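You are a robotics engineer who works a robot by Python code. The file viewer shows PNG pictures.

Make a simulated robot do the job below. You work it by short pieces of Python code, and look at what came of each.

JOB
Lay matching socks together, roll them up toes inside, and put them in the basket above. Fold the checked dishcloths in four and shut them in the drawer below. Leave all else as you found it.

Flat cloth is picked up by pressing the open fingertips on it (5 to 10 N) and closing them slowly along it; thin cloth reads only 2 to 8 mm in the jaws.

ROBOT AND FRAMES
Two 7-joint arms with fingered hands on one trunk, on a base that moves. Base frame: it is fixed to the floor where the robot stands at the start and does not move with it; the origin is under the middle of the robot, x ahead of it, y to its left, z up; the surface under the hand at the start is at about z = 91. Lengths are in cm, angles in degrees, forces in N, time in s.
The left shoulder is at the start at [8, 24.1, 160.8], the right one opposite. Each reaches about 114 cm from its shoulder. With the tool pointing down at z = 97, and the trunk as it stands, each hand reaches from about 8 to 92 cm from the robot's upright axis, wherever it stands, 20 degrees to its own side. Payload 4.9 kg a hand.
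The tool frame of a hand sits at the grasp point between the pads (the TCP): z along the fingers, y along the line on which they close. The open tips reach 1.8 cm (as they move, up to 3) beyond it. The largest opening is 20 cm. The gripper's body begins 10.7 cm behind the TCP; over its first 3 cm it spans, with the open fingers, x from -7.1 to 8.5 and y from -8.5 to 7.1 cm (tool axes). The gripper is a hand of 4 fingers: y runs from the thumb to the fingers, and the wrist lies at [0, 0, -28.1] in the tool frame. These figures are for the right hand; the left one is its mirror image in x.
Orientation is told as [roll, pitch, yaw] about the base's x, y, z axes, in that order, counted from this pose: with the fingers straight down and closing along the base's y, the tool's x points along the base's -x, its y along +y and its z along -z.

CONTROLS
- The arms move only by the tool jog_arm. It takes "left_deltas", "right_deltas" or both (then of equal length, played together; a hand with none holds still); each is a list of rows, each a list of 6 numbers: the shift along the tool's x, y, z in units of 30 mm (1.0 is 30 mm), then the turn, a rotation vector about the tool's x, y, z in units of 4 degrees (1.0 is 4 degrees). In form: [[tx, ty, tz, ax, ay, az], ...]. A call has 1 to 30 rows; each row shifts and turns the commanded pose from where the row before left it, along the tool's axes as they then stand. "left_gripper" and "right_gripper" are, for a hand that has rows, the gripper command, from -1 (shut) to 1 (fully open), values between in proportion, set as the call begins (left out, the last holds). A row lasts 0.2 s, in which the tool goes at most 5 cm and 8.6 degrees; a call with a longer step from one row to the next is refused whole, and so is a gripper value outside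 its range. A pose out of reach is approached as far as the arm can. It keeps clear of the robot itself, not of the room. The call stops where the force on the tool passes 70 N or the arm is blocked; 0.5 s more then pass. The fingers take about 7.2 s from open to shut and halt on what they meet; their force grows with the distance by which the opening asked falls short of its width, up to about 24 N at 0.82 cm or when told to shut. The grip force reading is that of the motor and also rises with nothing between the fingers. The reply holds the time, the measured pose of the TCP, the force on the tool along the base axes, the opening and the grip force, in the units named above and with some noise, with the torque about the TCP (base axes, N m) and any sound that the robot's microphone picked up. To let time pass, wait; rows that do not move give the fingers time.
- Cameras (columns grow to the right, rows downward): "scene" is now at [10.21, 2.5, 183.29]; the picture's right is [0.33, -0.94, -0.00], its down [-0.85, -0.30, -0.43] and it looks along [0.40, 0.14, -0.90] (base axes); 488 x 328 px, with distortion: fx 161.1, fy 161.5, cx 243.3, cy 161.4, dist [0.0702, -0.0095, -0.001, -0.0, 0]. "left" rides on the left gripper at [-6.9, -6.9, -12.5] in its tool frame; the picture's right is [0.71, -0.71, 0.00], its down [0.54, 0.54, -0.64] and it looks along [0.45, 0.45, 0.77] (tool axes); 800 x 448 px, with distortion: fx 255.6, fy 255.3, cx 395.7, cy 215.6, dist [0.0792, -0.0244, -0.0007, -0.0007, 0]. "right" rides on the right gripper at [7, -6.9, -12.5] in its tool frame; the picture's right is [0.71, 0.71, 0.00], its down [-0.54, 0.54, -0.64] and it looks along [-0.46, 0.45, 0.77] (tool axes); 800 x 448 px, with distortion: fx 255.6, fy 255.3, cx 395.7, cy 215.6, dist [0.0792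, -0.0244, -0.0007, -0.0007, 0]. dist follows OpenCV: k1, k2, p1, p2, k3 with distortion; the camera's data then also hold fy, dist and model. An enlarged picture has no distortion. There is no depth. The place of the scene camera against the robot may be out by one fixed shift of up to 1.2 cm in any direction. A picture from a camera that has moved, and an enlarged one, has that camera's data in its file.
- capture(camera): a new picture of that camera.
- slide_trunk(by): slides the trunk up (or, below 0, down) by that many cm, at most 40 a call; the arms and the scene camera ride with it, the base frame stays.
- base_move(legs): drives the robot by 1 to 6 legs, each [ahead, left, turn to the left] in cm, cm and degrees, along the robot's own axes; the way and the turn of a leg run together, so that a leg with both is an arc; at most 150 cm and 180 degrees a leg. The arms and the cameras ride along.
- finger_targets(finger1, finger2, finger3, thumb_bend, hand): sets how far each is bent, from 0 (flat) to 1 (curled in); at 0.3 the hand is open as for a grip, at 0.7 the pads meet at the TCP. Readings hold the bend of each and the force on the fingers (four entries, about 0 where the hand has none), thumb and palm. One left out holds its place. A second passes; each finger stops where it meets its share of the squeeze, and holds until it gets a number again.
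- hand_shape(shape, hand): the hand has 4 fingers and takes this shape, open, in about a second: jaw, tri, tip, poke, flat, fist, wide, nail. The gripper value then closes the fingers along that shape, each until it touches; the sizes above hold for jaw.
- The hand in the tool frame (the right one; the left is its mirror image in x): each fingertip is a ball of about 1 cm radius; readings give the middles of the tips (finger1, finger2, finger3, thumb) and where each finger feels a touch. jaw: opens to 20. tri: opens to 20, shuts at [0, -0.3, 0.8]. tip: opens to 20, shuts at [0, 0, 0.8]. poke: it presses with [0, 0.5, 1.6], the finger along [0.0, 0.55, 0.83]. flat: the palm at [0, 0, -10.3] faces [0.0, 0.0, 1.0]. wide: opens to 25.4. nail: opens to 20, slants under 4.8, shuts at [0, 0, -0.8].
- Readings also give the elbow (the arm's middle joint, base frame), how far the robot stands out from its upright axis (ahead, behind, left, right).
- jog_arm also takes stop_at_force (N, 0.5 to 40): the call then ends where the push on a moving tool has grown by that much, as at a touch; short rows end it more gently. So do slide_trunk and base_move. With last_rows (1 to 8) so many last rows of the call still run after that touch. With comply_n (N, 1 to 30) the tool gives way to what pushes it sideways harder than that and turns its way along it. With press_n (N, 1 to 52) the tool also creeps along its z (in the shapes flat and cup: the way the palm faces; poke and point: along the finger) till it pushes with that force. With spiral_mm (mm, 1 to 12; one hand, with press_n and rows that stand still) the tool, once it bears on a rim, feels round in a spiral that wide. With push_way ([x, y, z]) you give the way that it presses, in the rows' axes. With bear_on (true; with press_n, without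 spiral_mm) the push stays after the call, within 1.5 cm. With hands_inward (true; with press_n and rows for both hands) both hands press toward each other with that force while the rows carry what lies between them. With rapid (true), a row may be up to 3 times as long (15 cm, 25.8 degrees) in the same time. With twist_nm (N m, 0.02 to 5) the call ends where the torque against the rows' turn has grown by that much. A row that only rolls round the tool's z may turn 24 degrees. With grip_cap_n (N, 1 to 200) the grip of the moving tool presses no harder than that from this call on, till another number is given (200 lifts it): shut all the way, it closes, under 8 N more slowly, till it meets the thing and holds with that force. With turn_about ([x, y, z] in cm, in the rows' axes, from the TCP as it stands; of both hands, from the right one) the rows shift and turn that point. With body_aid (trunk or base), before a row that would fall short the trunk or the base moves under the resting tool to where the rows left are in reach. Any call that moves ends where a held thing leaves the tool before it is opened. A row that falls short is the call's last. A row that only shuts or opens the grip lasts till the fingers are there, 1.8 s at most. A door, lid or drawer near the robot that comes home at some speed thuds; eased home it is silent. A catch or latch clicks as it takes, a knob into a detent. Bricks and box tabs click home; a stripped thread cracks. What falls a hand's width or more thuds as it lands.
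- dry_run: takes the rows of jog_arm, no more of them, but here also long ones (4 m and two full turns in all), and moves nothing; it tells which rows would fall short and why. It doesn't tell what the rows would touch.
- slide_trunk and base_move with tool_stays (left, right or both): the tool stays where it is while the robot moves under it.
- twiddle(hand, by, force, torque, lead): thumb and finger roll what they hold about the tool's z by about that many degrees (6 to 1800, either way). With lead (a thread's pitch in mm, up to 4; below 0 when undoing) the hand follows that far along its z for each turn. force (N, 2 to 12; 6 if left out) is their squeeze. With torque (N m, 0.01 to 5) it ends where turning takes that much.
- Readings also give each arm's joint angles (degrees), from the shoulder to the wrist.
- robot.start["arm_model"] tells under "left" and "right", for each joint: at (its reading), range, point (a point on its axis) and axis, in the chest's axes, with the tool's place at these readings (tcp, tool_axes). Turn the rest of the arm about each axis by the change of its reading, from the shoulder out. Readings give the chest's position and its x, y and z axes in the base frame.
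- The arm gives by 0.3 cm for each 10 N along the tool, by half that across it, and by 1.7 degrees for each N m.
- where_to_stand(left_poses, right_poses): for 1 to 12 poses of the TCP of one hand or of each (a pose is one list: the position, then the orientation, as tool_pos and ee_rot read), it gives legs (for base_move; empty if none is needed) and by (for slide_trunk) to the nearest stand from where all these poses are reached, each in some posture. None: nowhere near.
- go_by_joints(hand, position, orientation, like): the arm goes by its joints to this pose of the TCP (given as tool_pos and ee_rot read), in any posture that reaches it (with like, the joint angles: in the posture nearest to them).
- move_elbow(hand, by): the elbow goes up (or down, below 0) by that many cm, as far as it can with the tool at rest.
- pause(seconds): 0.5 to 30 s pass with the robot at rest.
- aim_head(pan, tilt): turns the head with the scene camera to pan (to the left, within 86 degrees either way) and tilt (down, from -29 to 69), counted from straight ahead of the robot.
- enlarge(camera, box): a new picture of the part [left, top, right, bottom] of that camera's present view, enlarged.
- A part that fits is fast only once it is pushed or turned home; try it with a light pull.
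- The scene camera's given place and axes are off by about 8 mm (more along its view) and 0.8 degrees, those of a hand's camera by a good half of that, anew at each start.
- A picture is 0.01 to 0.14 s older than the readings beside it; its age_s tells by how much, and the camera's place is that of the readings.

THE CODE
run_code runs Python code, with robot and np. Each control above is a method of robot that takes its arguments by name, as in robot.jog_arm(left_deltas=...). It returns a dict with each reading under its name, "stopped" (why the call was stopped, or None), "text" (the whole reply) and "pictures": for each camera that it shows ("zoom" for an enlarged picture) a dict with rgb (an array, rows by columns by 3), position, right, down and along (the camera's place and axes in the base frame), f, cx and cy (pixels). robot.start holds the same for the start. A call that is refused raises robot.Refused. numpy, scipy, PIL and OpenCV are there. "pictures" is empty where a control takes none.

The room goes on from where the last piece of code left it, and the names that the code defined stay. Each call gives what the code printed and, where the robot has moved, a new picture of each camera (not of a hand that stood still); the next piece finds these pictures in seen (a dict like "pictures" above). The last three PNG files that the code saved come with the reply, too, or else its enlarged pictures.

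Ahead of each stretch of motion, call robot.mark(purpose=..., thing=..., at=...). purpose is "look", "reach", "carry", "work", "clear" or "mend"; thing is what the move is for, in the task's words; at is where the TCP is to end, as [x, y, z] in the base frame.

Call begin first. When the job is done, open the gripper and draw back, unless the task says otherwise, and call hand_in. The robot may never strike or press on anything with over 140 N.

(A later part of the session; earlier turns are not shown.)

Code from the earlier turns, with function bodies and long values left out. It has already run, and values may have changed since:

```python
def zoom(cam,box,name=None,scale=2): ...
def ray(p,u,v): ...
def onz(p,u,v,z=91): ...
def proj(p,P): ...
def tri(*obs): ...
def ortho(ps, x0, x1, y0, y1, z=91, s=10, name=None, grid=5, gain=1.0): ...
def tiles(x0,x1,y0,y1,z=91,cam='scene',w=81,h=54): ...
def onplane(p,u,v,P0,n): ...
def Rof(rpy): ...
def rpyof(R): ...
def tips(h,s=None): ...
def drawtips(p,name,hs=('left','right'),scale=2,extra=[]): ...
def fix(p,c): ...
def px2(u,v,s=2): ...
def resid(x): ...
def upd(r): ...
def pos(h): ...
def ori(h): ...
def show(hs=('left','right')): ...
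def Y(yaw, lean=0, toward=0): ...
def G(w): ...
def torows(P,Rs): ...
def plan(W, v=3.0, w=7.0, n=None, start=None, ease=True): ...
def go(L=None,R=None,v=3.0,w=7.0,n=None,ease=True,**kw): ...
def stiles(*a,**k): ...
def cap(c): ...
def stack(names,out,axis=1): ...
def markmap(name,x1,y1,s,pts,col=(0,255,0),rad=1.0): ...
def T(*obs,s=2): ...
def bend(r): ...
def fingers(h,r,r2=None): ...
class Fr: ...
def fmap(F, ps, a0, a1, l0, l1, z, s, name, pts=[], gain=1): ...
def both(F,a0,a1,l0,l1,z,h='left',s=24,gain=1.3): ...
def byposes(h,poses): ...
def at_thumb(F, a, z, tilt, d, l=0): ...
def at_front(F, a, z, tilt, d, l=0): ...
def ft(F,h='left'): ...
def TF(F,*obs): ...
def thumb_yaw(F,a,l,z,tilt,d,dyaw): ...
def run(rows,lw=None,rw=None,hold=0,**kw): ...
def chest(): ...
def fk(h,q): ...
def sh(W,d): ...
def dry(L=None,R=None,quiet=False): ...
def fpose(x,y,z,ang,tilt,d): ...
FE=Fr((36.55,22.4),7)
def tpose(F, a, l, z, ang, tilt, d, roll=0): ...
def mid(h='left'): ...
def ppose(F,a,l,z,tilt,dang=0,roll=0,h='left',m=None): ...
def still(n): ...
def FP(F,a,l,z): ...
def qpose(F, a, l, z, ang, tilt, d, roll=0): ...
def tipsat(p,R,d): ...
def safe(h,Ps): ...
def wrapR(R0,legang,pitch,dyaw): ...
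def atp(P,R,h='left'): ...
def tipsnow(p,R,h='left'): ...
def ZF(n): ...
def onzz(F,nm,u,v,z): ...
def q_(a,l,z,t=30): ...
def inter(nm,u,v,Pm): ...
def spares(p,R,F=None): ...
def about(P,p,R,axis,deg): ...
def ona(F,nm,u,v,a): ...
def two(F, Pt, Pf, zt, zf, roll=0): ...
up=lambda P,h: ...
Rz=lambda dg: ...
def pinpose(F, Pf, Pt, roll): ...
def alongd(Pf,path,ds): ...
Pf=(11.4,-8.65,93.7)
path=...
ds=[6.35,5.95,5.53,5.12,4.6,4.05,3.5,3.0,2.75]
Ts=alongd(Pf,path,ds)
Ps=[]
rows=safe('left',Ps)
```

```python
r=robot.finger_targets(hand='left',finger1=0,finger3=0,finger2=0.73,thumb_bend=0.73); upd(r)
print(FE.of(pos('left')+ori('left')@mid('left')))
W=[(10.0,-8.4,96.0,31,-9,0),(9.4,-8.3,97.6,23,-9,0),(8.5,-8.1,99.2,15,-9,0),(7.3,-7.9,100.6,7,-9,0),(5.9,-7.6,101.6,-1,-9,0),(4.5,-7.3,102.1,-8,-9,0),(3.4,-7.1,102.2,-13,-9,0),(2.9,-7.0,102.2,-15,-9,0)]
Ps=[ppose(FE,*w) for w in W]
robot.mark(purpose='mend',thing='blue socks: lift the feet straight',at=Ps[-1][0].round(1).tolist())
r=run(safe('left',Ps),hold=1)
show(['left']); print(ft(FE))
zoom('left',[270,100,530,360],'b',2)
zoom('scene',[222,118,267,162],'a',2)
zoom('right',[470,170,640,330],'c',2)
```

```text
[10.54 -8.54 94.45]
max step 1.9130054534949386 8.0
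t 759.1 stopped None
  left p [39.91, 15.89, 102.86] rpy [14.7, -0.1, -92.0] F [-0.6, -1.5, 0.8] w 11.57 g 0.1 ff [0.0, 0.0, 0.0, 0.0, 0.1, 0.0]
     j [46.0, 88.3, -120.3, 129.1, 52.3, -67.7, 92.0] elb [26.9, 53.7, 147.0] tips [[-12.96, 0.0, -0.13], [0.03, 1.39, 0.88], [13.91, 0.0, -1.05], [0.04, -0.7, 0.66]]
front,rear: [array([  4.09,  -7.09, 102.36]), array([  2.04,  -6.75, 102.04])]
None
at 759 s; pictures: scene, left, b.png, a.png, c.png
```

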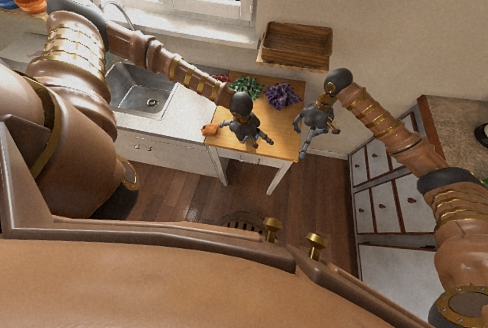

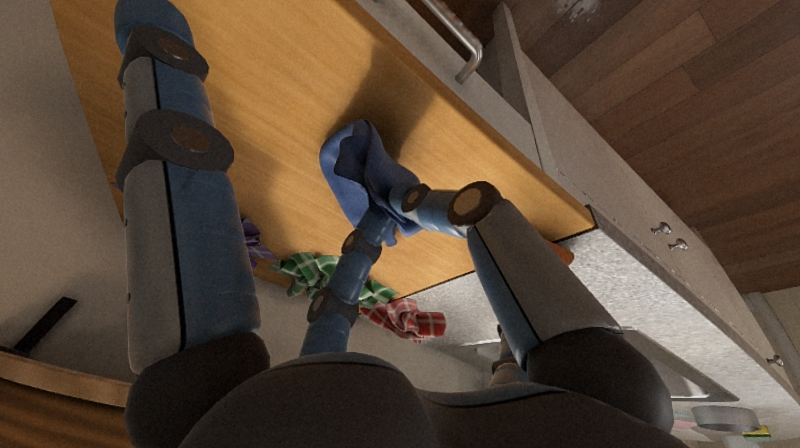

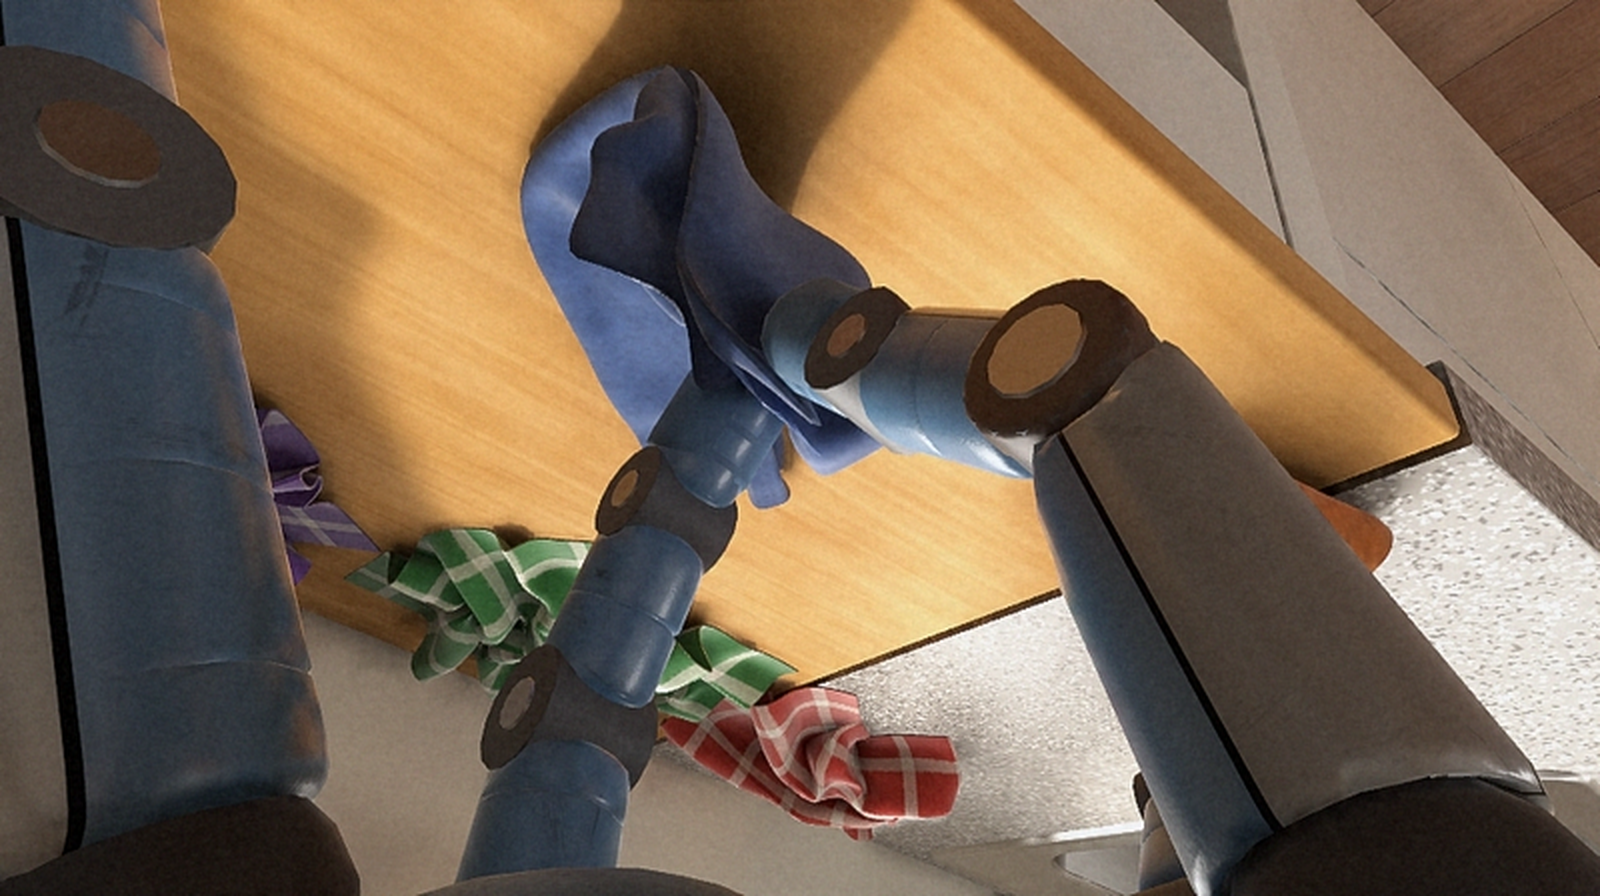

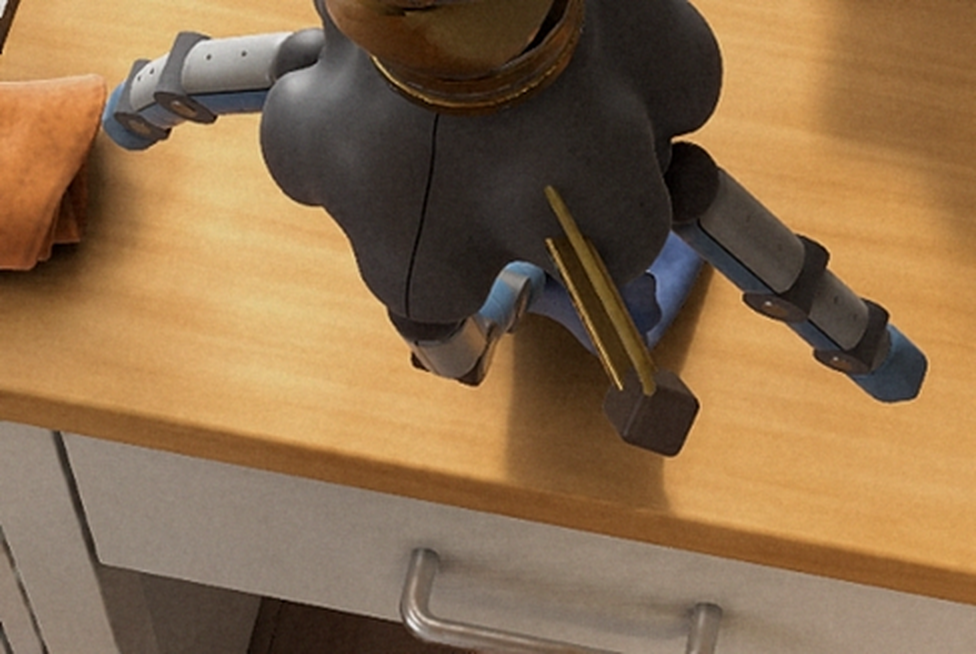

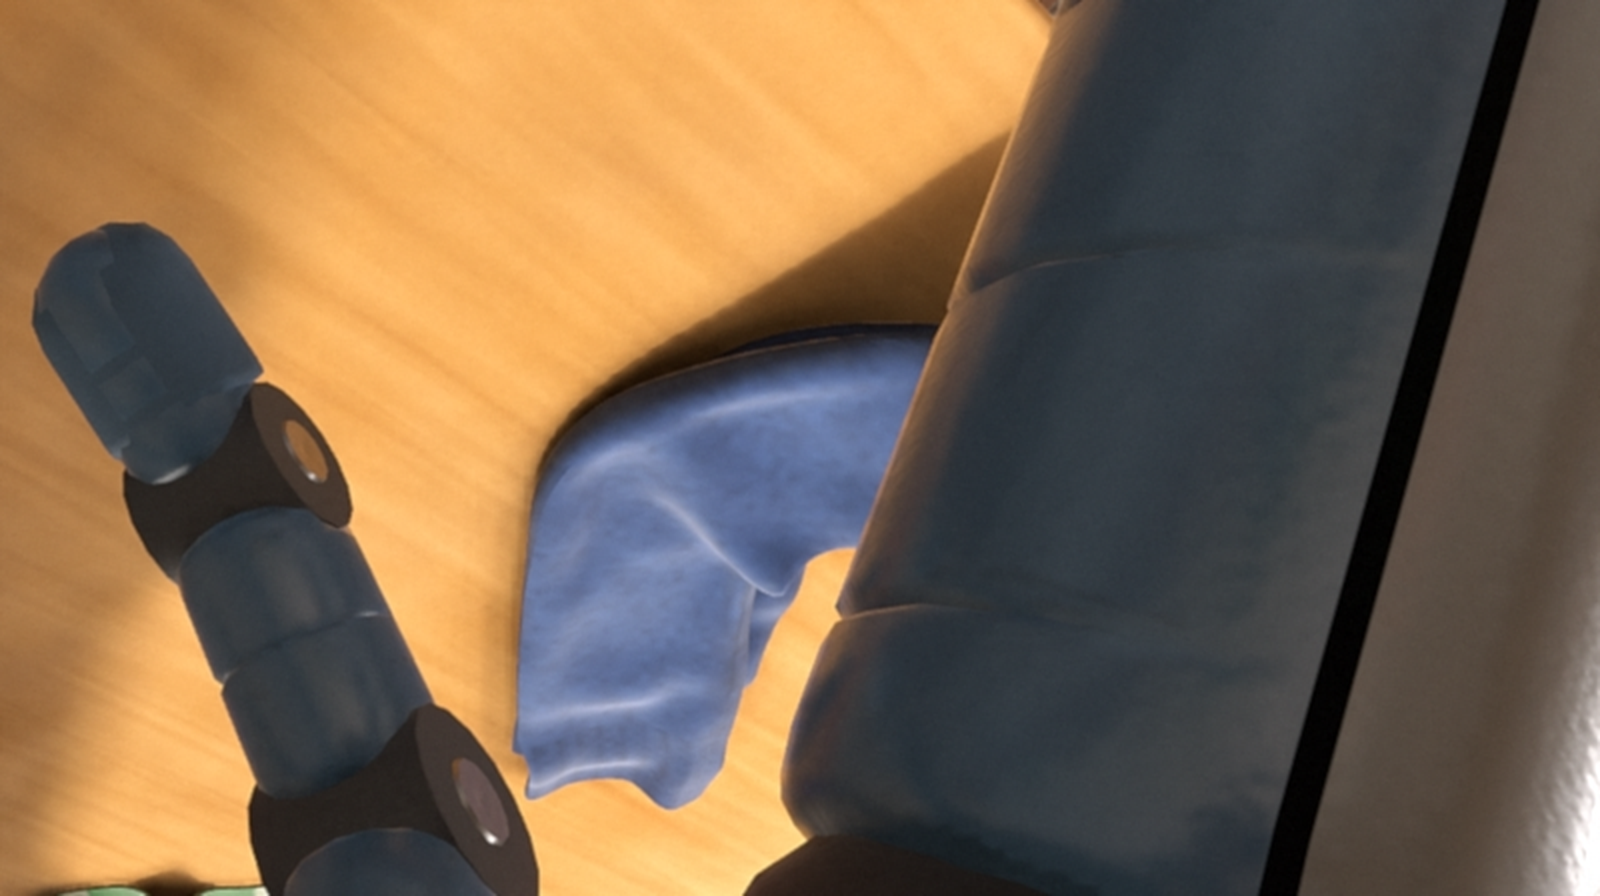

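```python
for nm,(u,v,z) in dict(heel=(548,450,91.8),instep=(775,595,92.5),cuffR=(530,795,91.8),cuffL=(690,800,92),legR=(520,650,91.6),sole=(700,355,92)).items():
    print(nm,np.round(onzz(FE,'c',u,v,z),1))
for nm,(u,v,z) in dict(heel=(523,180,91.8),sole=(660,68,92.5),legR=(600,370,91.6),cuffL=(775,505,92)).items():
    print('b',nm,np.round(onzz(FE,'b',u,v,z),1))
```

```text
heel [ 13.5 -13.2  91.8]
instep [13.  -4.6 92.5]
cuffR [23.9 -0.2 91.8]
cuffL [20.8  3.7 92. ]
legR [19.4 -6.6 91.6]
sole [  9.2 -13.4  92. ]
b heel [ 12.9 -12.2  91.8]
b sole [  6.1 -10.7  92.5]
b legR [19.8 -6.2 91.6]
b cuffL [21.6  3.6 92. ]
at 759 s; pictures: none, as the robot has not moved
```

```python
W=[(2.4,-6.8,101.0,-17),(1.7,-6.4,99.3,-19),(1.1,-6.0,97.5,-20),(0.7,-5.75,96.0,-18),(0.8,-5.7,95.0,-12),(1.4,-5.75,94.6,-5),(2.2,-5.85,94.5,2),(2.9,-5.95,94.5,9),(3.5,-6.1,94.45,16),(4.1,-6.2,94.4,23),(4.6,-6.3,94.35,30),(5.0,-6.4,94.25,36)]
Ps=[ppose(FE,a,l,z,t,-10,0) for a,l,z,t in W]
robot.mark(purpose='work',thing='blue socks: lay the feet down and turn the toes over',at=Ps[-1][0].round(1).tolist())
r=run(safe('left',Ps),hold=1)
show(['left']); print(ft(FE))
zoom('left',[290,90,510,310],'b',2)
zoom('scene',[222,118,267,162],'a',2)
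zoom('right',[470,170,640,330],'c',2)
```

```text
max step 1.952146451715628 7.0000000000000036
t 762.2 stopped None
  left p [42.43, 16.57, 95.1] rpy [-35.9, -0.1, -93.0] F [-1.1, -0.3, 0.0] w 11.51 g 0.0 ff [0.0, 0.1, 0.0, 0.0, 0.1, 0.0]
     j [28.1, 77.9, -118.3, 75.6, 110.4, -85.6, 41.0] elb [33.2, 41.3, 139.2] tips [[-12.99, -0.03, -0.01], [0.03, 1.39, 0.88], [13.91, 0.0, -1.05], [0.04, -0.7, 0.66]]
front,rear: [array([ 5.73, -6.58, 93.57]), array([ 4.19, -6.3 , 94.98])]
None
at 762 s; pictures: scene, left, b.png, a.png, c.png
```

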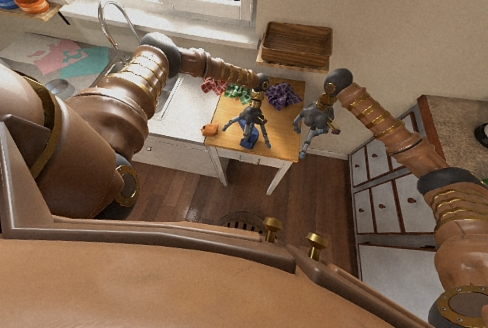

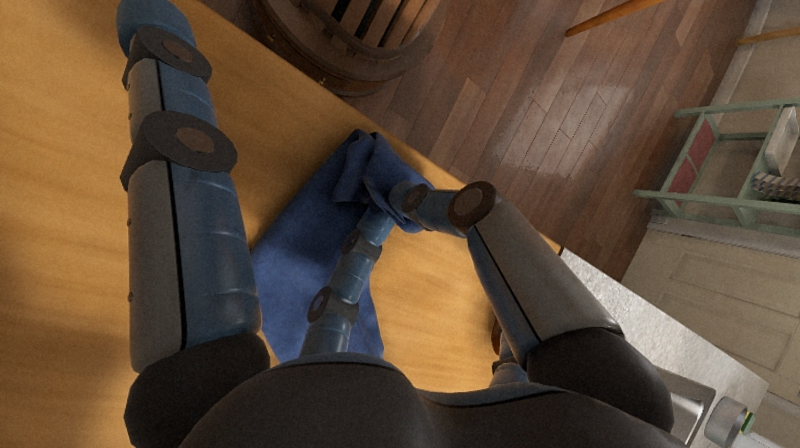

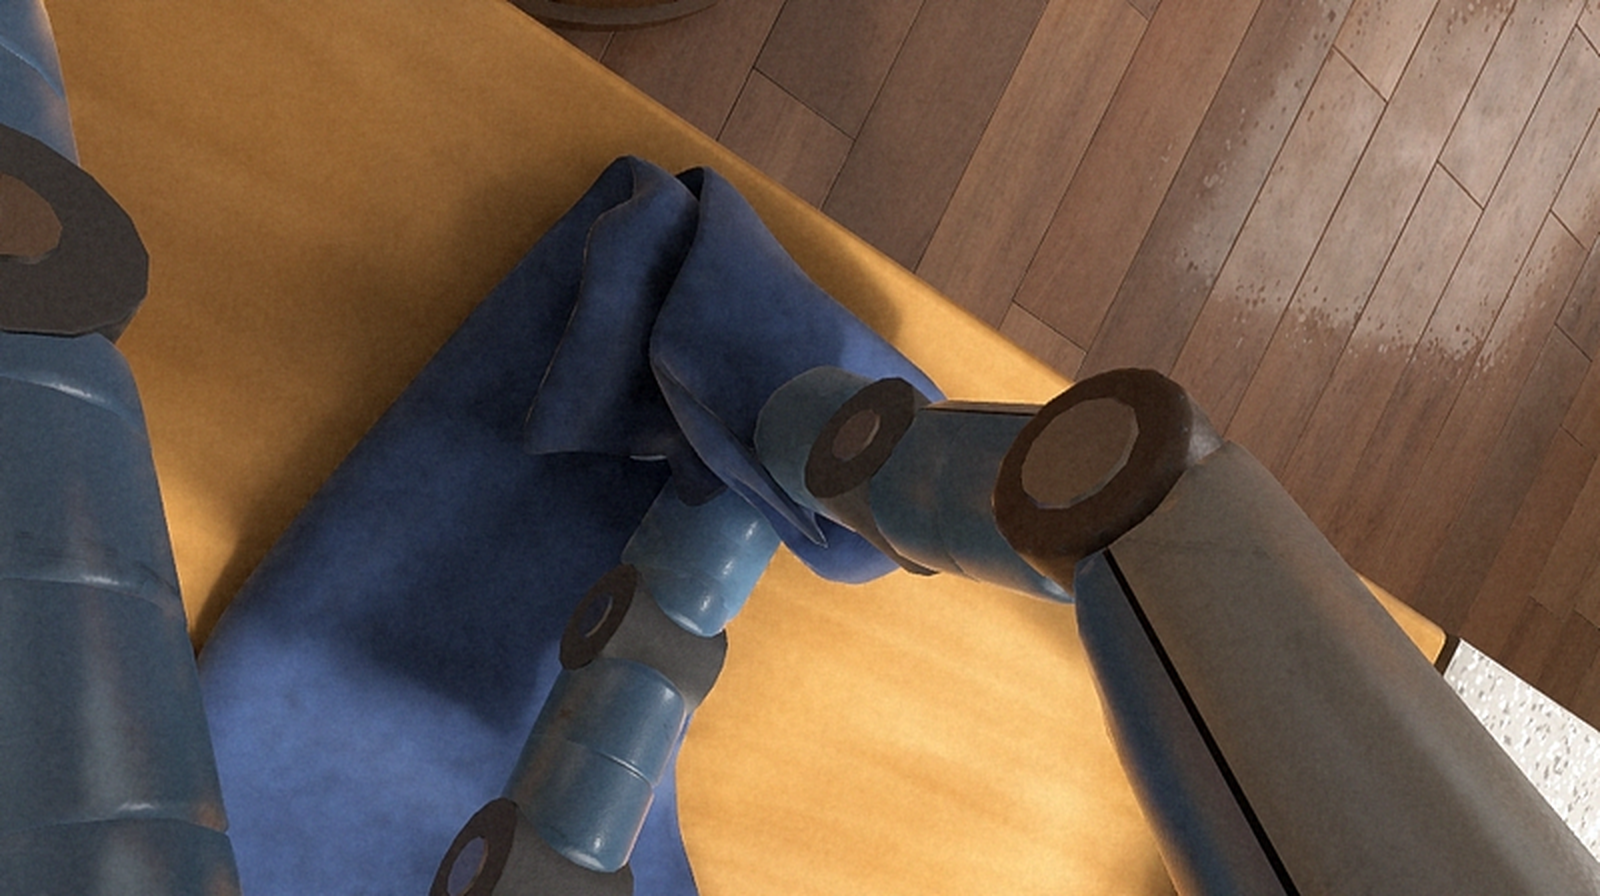

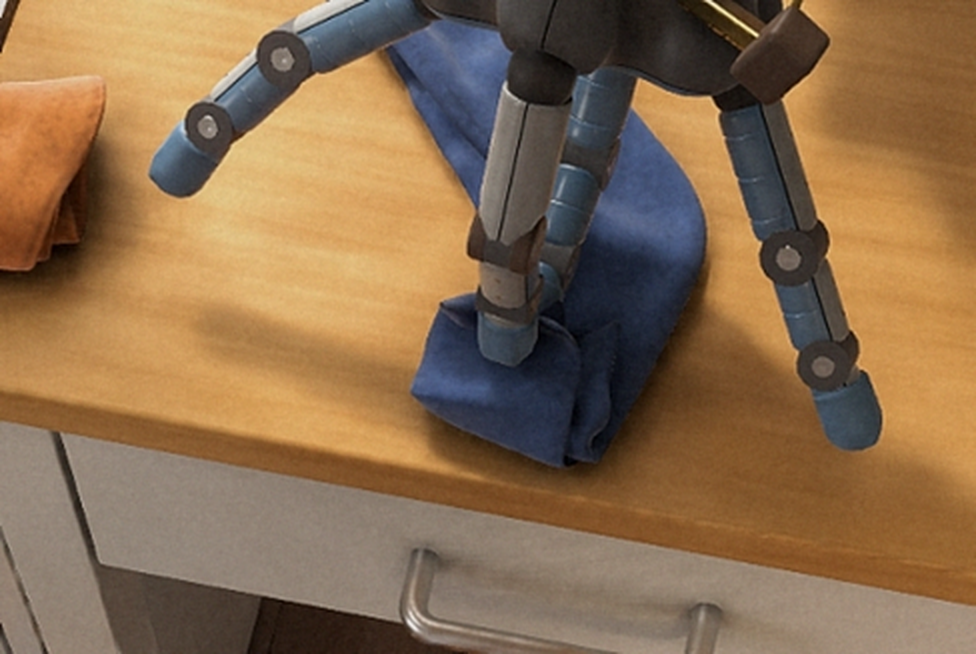

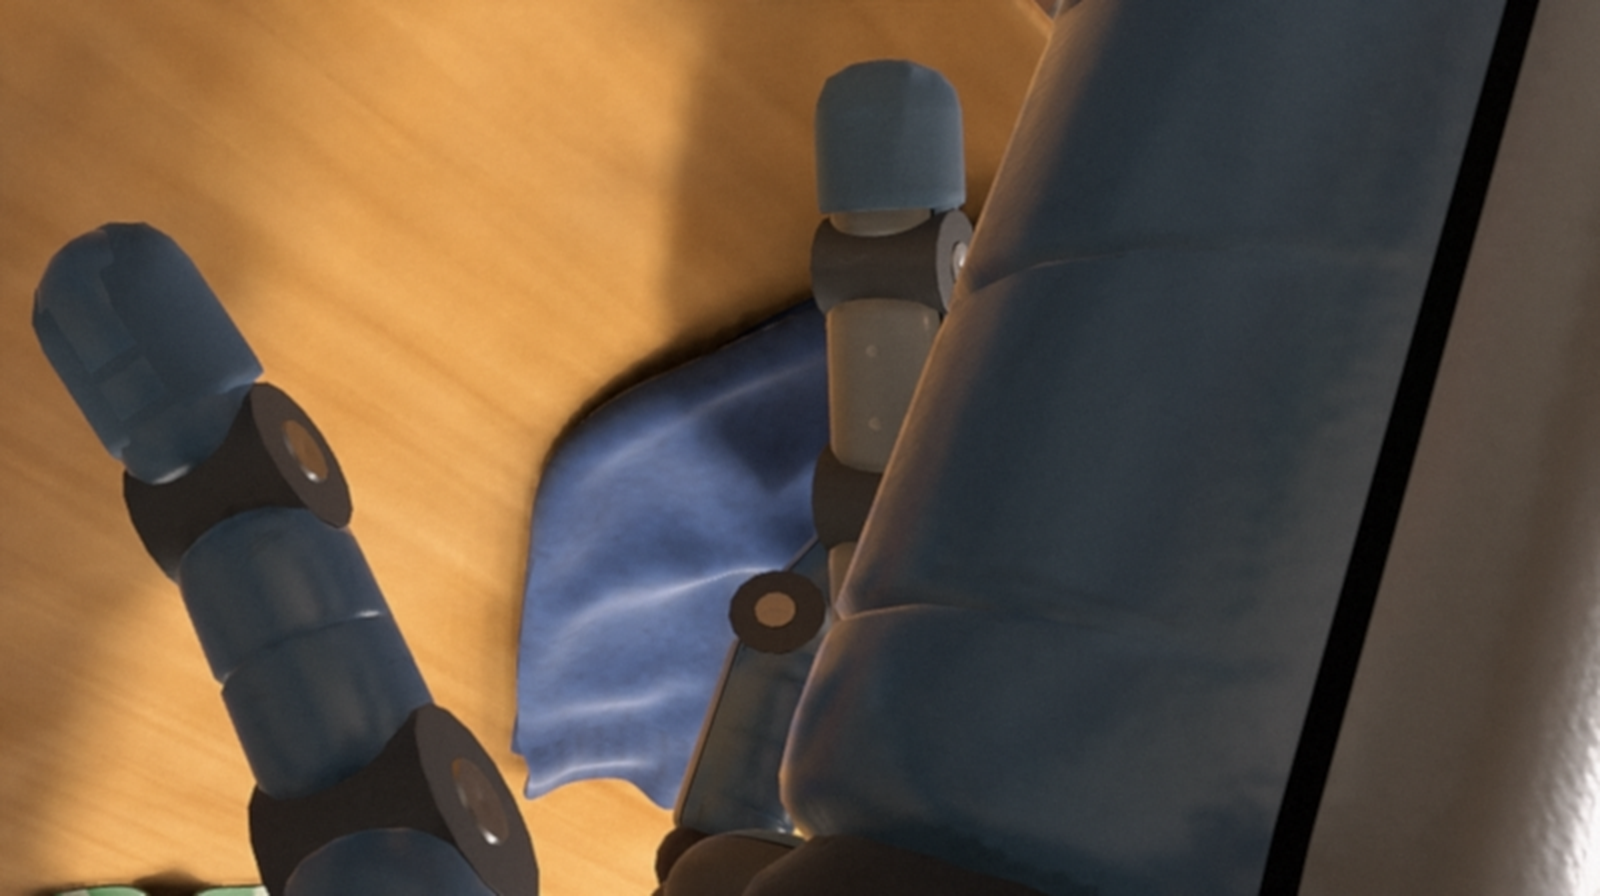

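```python
print('LfoldR',TF(FE,('b',700,168),('a',568,467)))
print('UfoldR',TF(FE,('b',627,157),('a',595,462)))
print('U1',TF(FE,('b',527,452),('a',617,320)))
print('LcreaseR',TF(FE,('b',652,355),('a',580,360)))
for nm,(u,v,z) in dict(LfoldL=(413,395,92.6),LcreaseL=(441,303,94.5),heel=(705,225,91.7)).items():
    print(nm,np.round(onzz(FE,'a',u,v,z),1))
zoom('left',[360,170,450,260],'b',2)
```

```text
LfoldR (array([ 0.96, -9.21, 91.69]), [0.43, 0.43])
UfoldR (array([  1.45, -10.24,  91.46]), [0.34, 0.34])
U1 (array([  6.41, -10.08,  93.69]), [0.31, 0.31])
LcreaseR (array([ 4.3 , -9.07, 93.88]), [0.3, 0.3])
LfoldL [ 2.1 -3.4 92.6]
LcreaseL [ 5.1 -3.9 94.5]
heel [ 12.5 -12.9  91.7]
at 762 s; pictures: b.png
```

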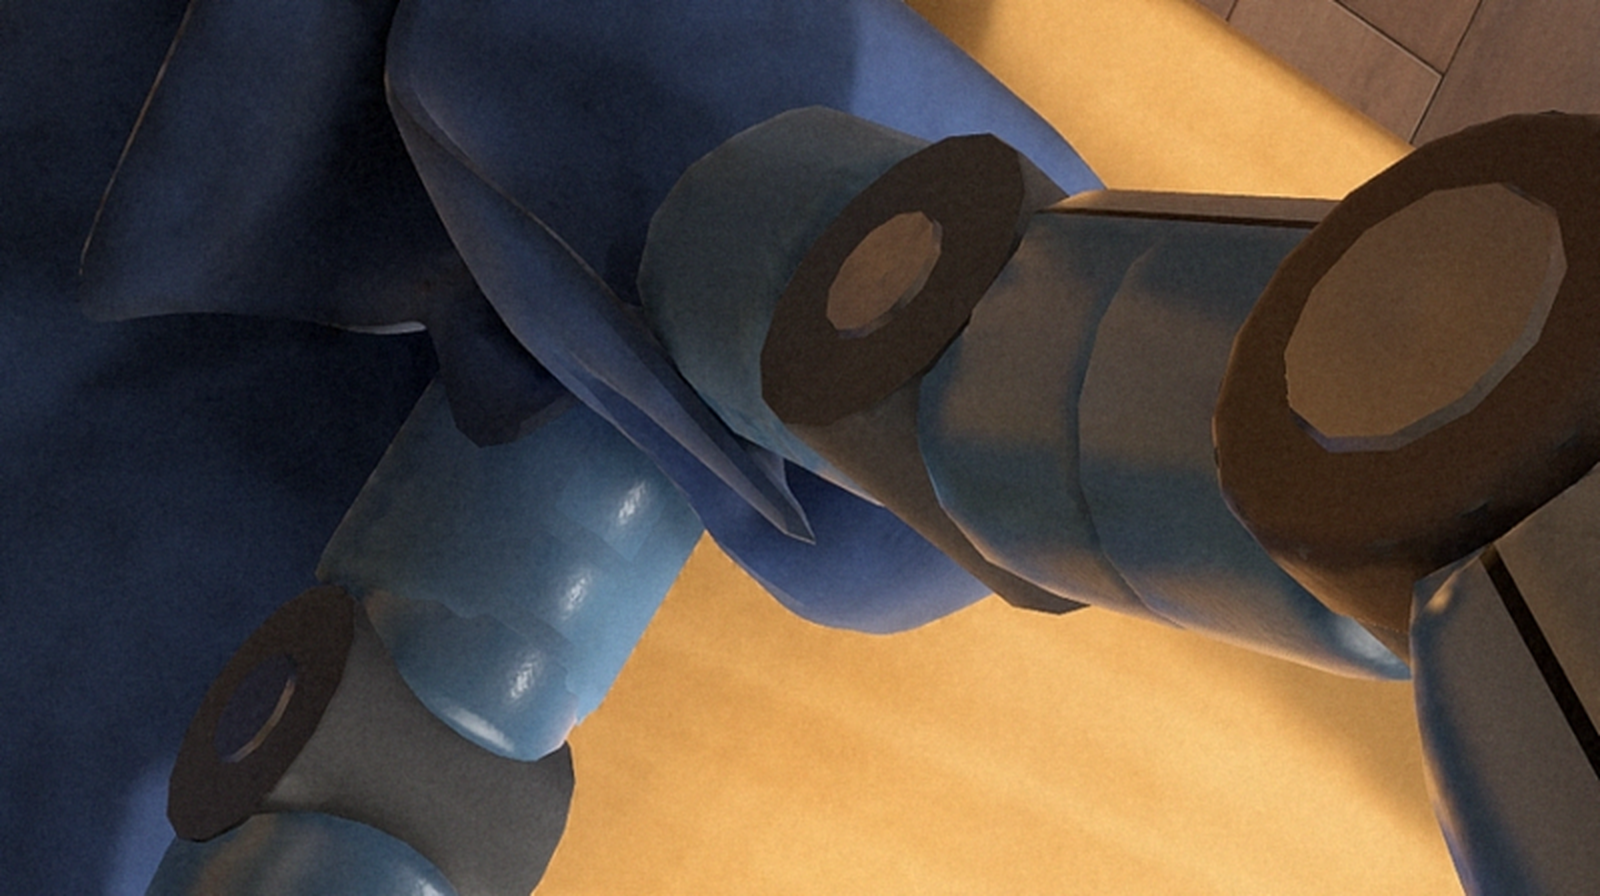

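```python
W=[(3.9,94.7,29),(3.6,94.35,21),(3.35,93.95,13),(3.15,93.5,5),(3.05,93.05,-3),(3.0,92.7,-9),(3.0,92.45,-14)]
def tp2(a,l,z,ang,tilt,roll=0):
    # pose that puts the thumb tip, as now bent, at (a,l,z)
    return ppose(FE,a,l,z,tilt,ang-FE.ang,roll,m=np.array(ST_tip('left',3)))
def ST_tip(h,i): return ori(h).T@(np.array(tips(h)[i])-pos(h))
print(ST_tip('left',3))
Ps=[tp2(a,-6.3+0.04*i,z,-3,t) for i,(a,z,t) in enumerate(W)]
robot.mark(purpose='work',thing='blue socks: press the toe flap down',at=Ps[-1][0].round(1).tolist())
r=run(safe('left',Ps),hold=1)
show(['left']); print(ft(FE))
zoom('left',[290,90,510,310],'b',2)
```

```text
[ 0.04 -0.7   0.66]
max step 0.43954439707416343 8.000000000000005
t 764.3 stopped None
  left p [40.78, 16.66, 93.43] rpy [14.2, 0.0, -93.0] F [-2.3, -0.1, 6.3] w 11.74 g 0.1 ff [0.0, 0.0, 0.0, 0.0, 0.0, 0.1]
     j [42.5, 84.0, -129.7, 120.0, 45.2, -59.7, 92.7] elb [28.0, 51.6, 143.2] tips [[-13.21, -0.06, -0.13], [0.05, 1.45, 0.85], [13.91, 0.0, -1.05], [-0.03, -0.68, 0.49]]
front,rear: [array([ 5.1 , -6.44, 92.96]), array([ 2.96, -6.15, 92.79])]
None
at 764 s; pictures: scene, left, b.png
```

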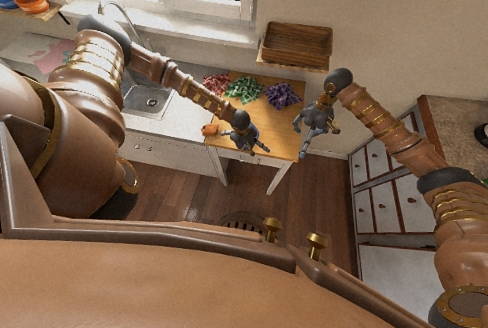

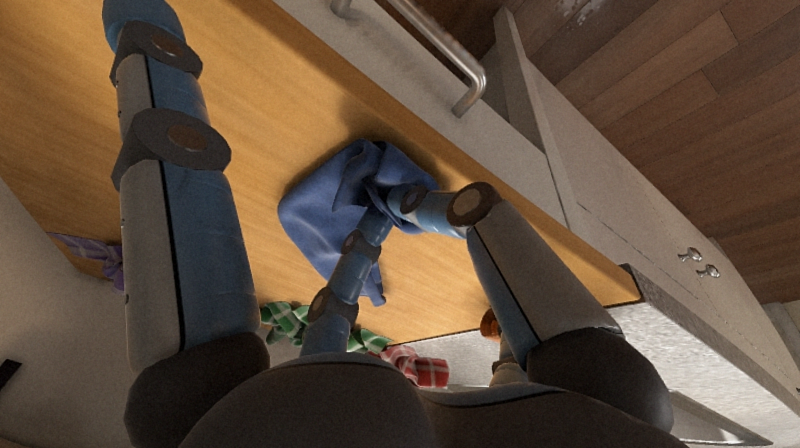

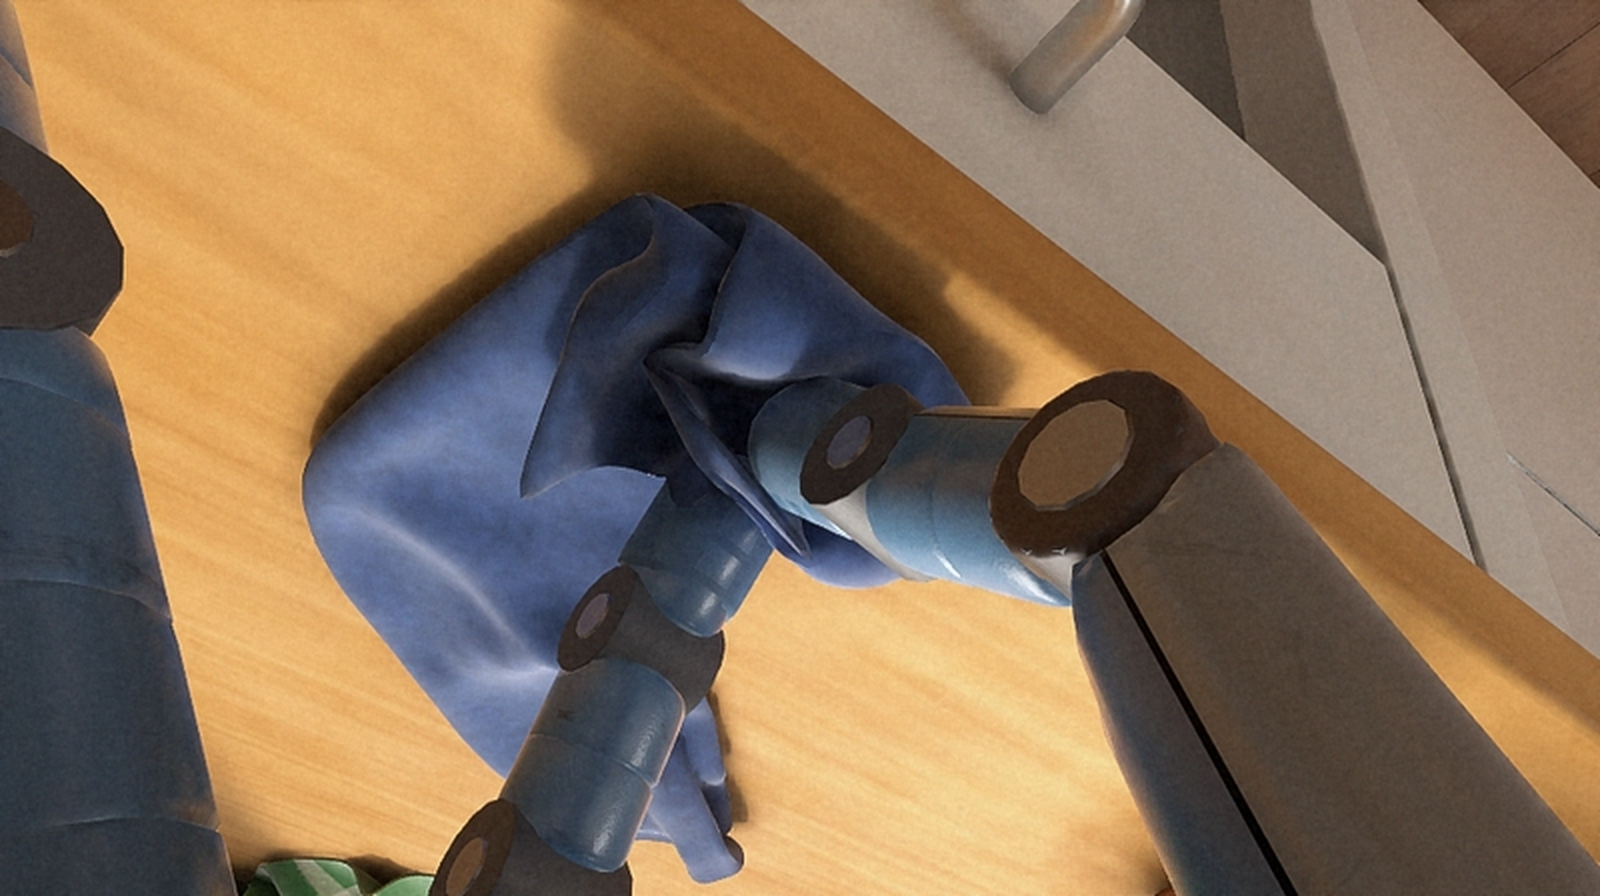

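```python
W=[(-20,2.5),(-24,3.05),(-24,3.6),(-22,4.15),(-20,4.7),(-19,5.25),(-18,5.8),(-17,6.35),(-16,6.9)]
Ps=[tpose(FE,2.95,-6.15,92.6,-3,t,d,0) for t,d in W]
robot.mark(purpose='work',thing='blue socks: free the finger from under the toe flap',at=Ps[-1][0].round(1).tolist())
r=run(safe('left',Ps),lw=5.0,hold=1)
show(['left']); print(ft(FE))
zoom('left',[290,90,510,310],'b',2)
zoom('scene',[222,118,267,162],'a',2)
```

```text
max step 0.49525480333071337 5.8
t 767.0 stopped None
  left p [43.19, 16.42, 94.52] rpy [15.4, -0.2, -93.1] F [-1.8, -0.6, 10.7] w 4.88 g 0.0 ff [0.1, 0.0, 0.0, 0.0, 0.0, 0.0]
     j [41.7, 85.3, -128.5, 118.2, 46.6, -58.3, 91.6] elb [28.6, 51.1, 144.3] tips [[-14.38, 0.02, -1.12], [-0.01, 3.48, 0.79], [14.45, -0.02, -1.09], [-0.04, -3.65, 0.89]]
front,rear: [array([ 9.37, -7.38, 94.68]), array([ 2.62, -6.21, 92.69])]
None
at 767 s; pictures: scene, left, b.png, a.png
```

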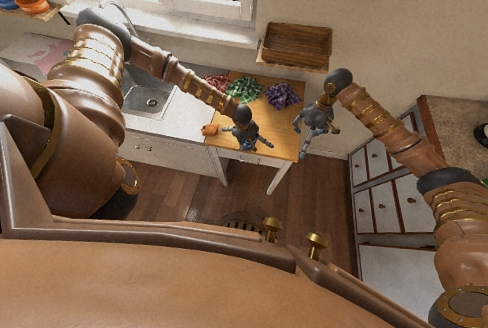

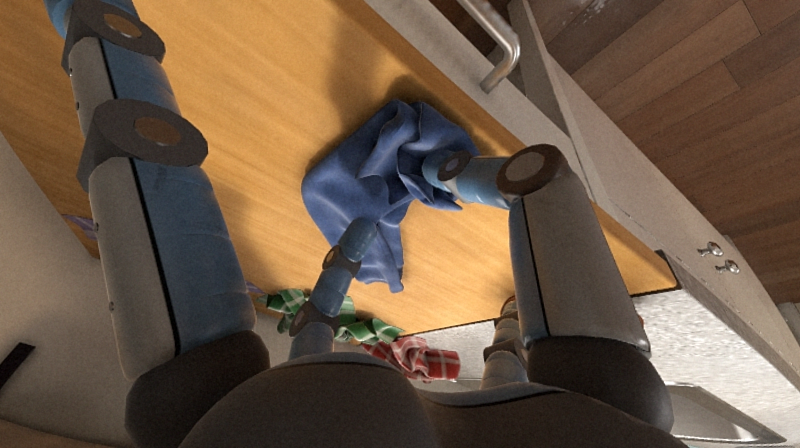

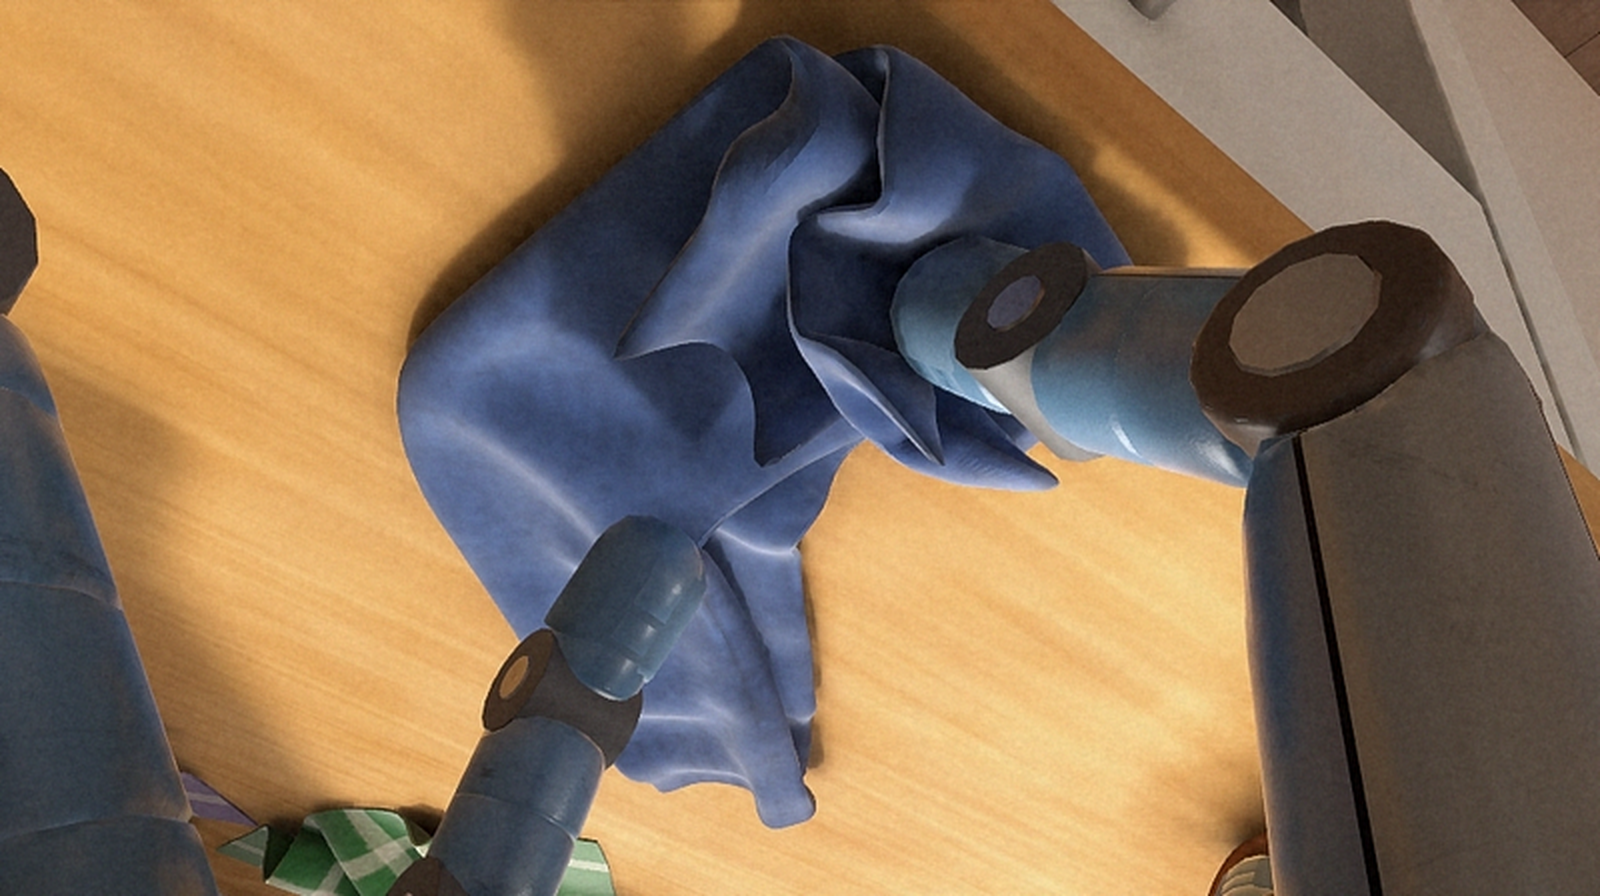

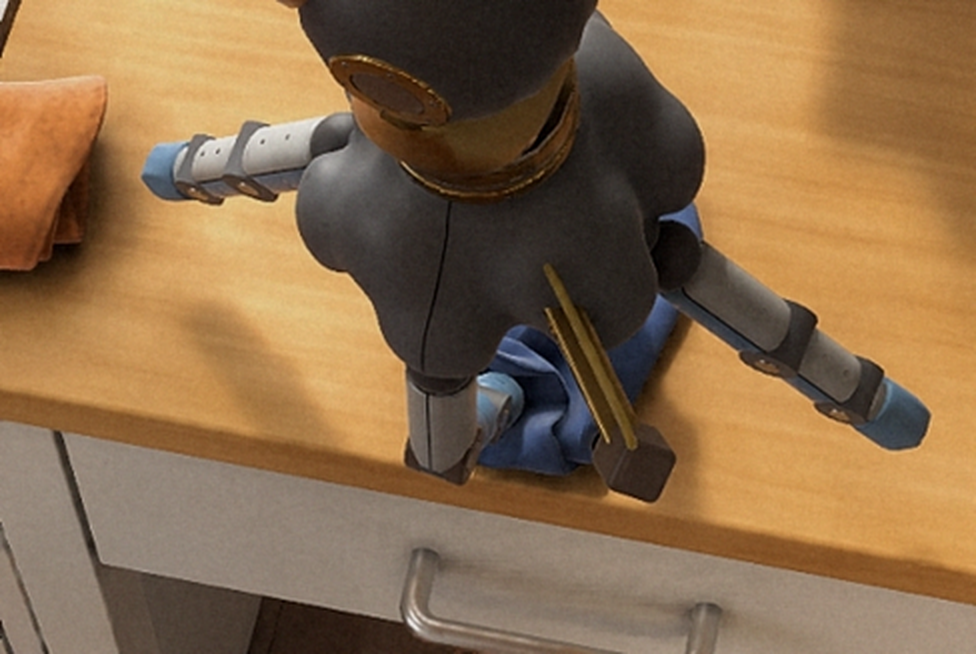

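```python
W=[(2.75,-6.2,93.2,-15),(3.0,-6.25,93.9,-13),(3.6,-6.3,94.4,-11),(4.4,-6.45,94.6,-9),(5.2,-6.6,94.5,-8),(5.9,-6.7,94.1,-9),(6.4,-6.8,93.55,-11),(6.6,-6.8,93.05,-13),(6.6,-6.8,92.8,-15)]
Ps=[tpose(FE,a,l,z,-3,t,7.0,0) for a,l,z,t in W]
robot.mark(purpose='work',thing='blue socks: stroke the toe tip flat',at=Ps[-1][0].round(1).tolist())
r=run(safe('left',Ps),hold=1)
show(['left']); print(ft(FE))
zoom('left',[290,60,530,300],'b',2)
zoom('scene',[232,131,256,151],'a',2)
```

```text
max step 0.8667843942274551 2.0000000000000013
t 769.5 stopped None
  left p [47.22, 16.39, 94.27] rpy [14.9, 0.3, -93.1] F [-1.7, -0.1, 5.7] w 5.11 g 0.0 ff [0.1, 0.0, 0.0, 0.1, 0.1, 0.0]
     j [39.1, 86.2, -127.4, 112.2, 51.9, -55.8, 87.1] elb [29.9, 49.6, 145.0] tips [[-14.38, 0.02, -1.12], [-0.01, 3.48, 0.79], [14.45, -0.02, -1.09], [0.03, -3.27, 0.69]]
front,rear: [array([13.37, -7.9 , 94.4 ]), array([ 6.93, -6.71, 92.76])]
None
at 770 s; pictures: scene, left, b.png, a.png
```

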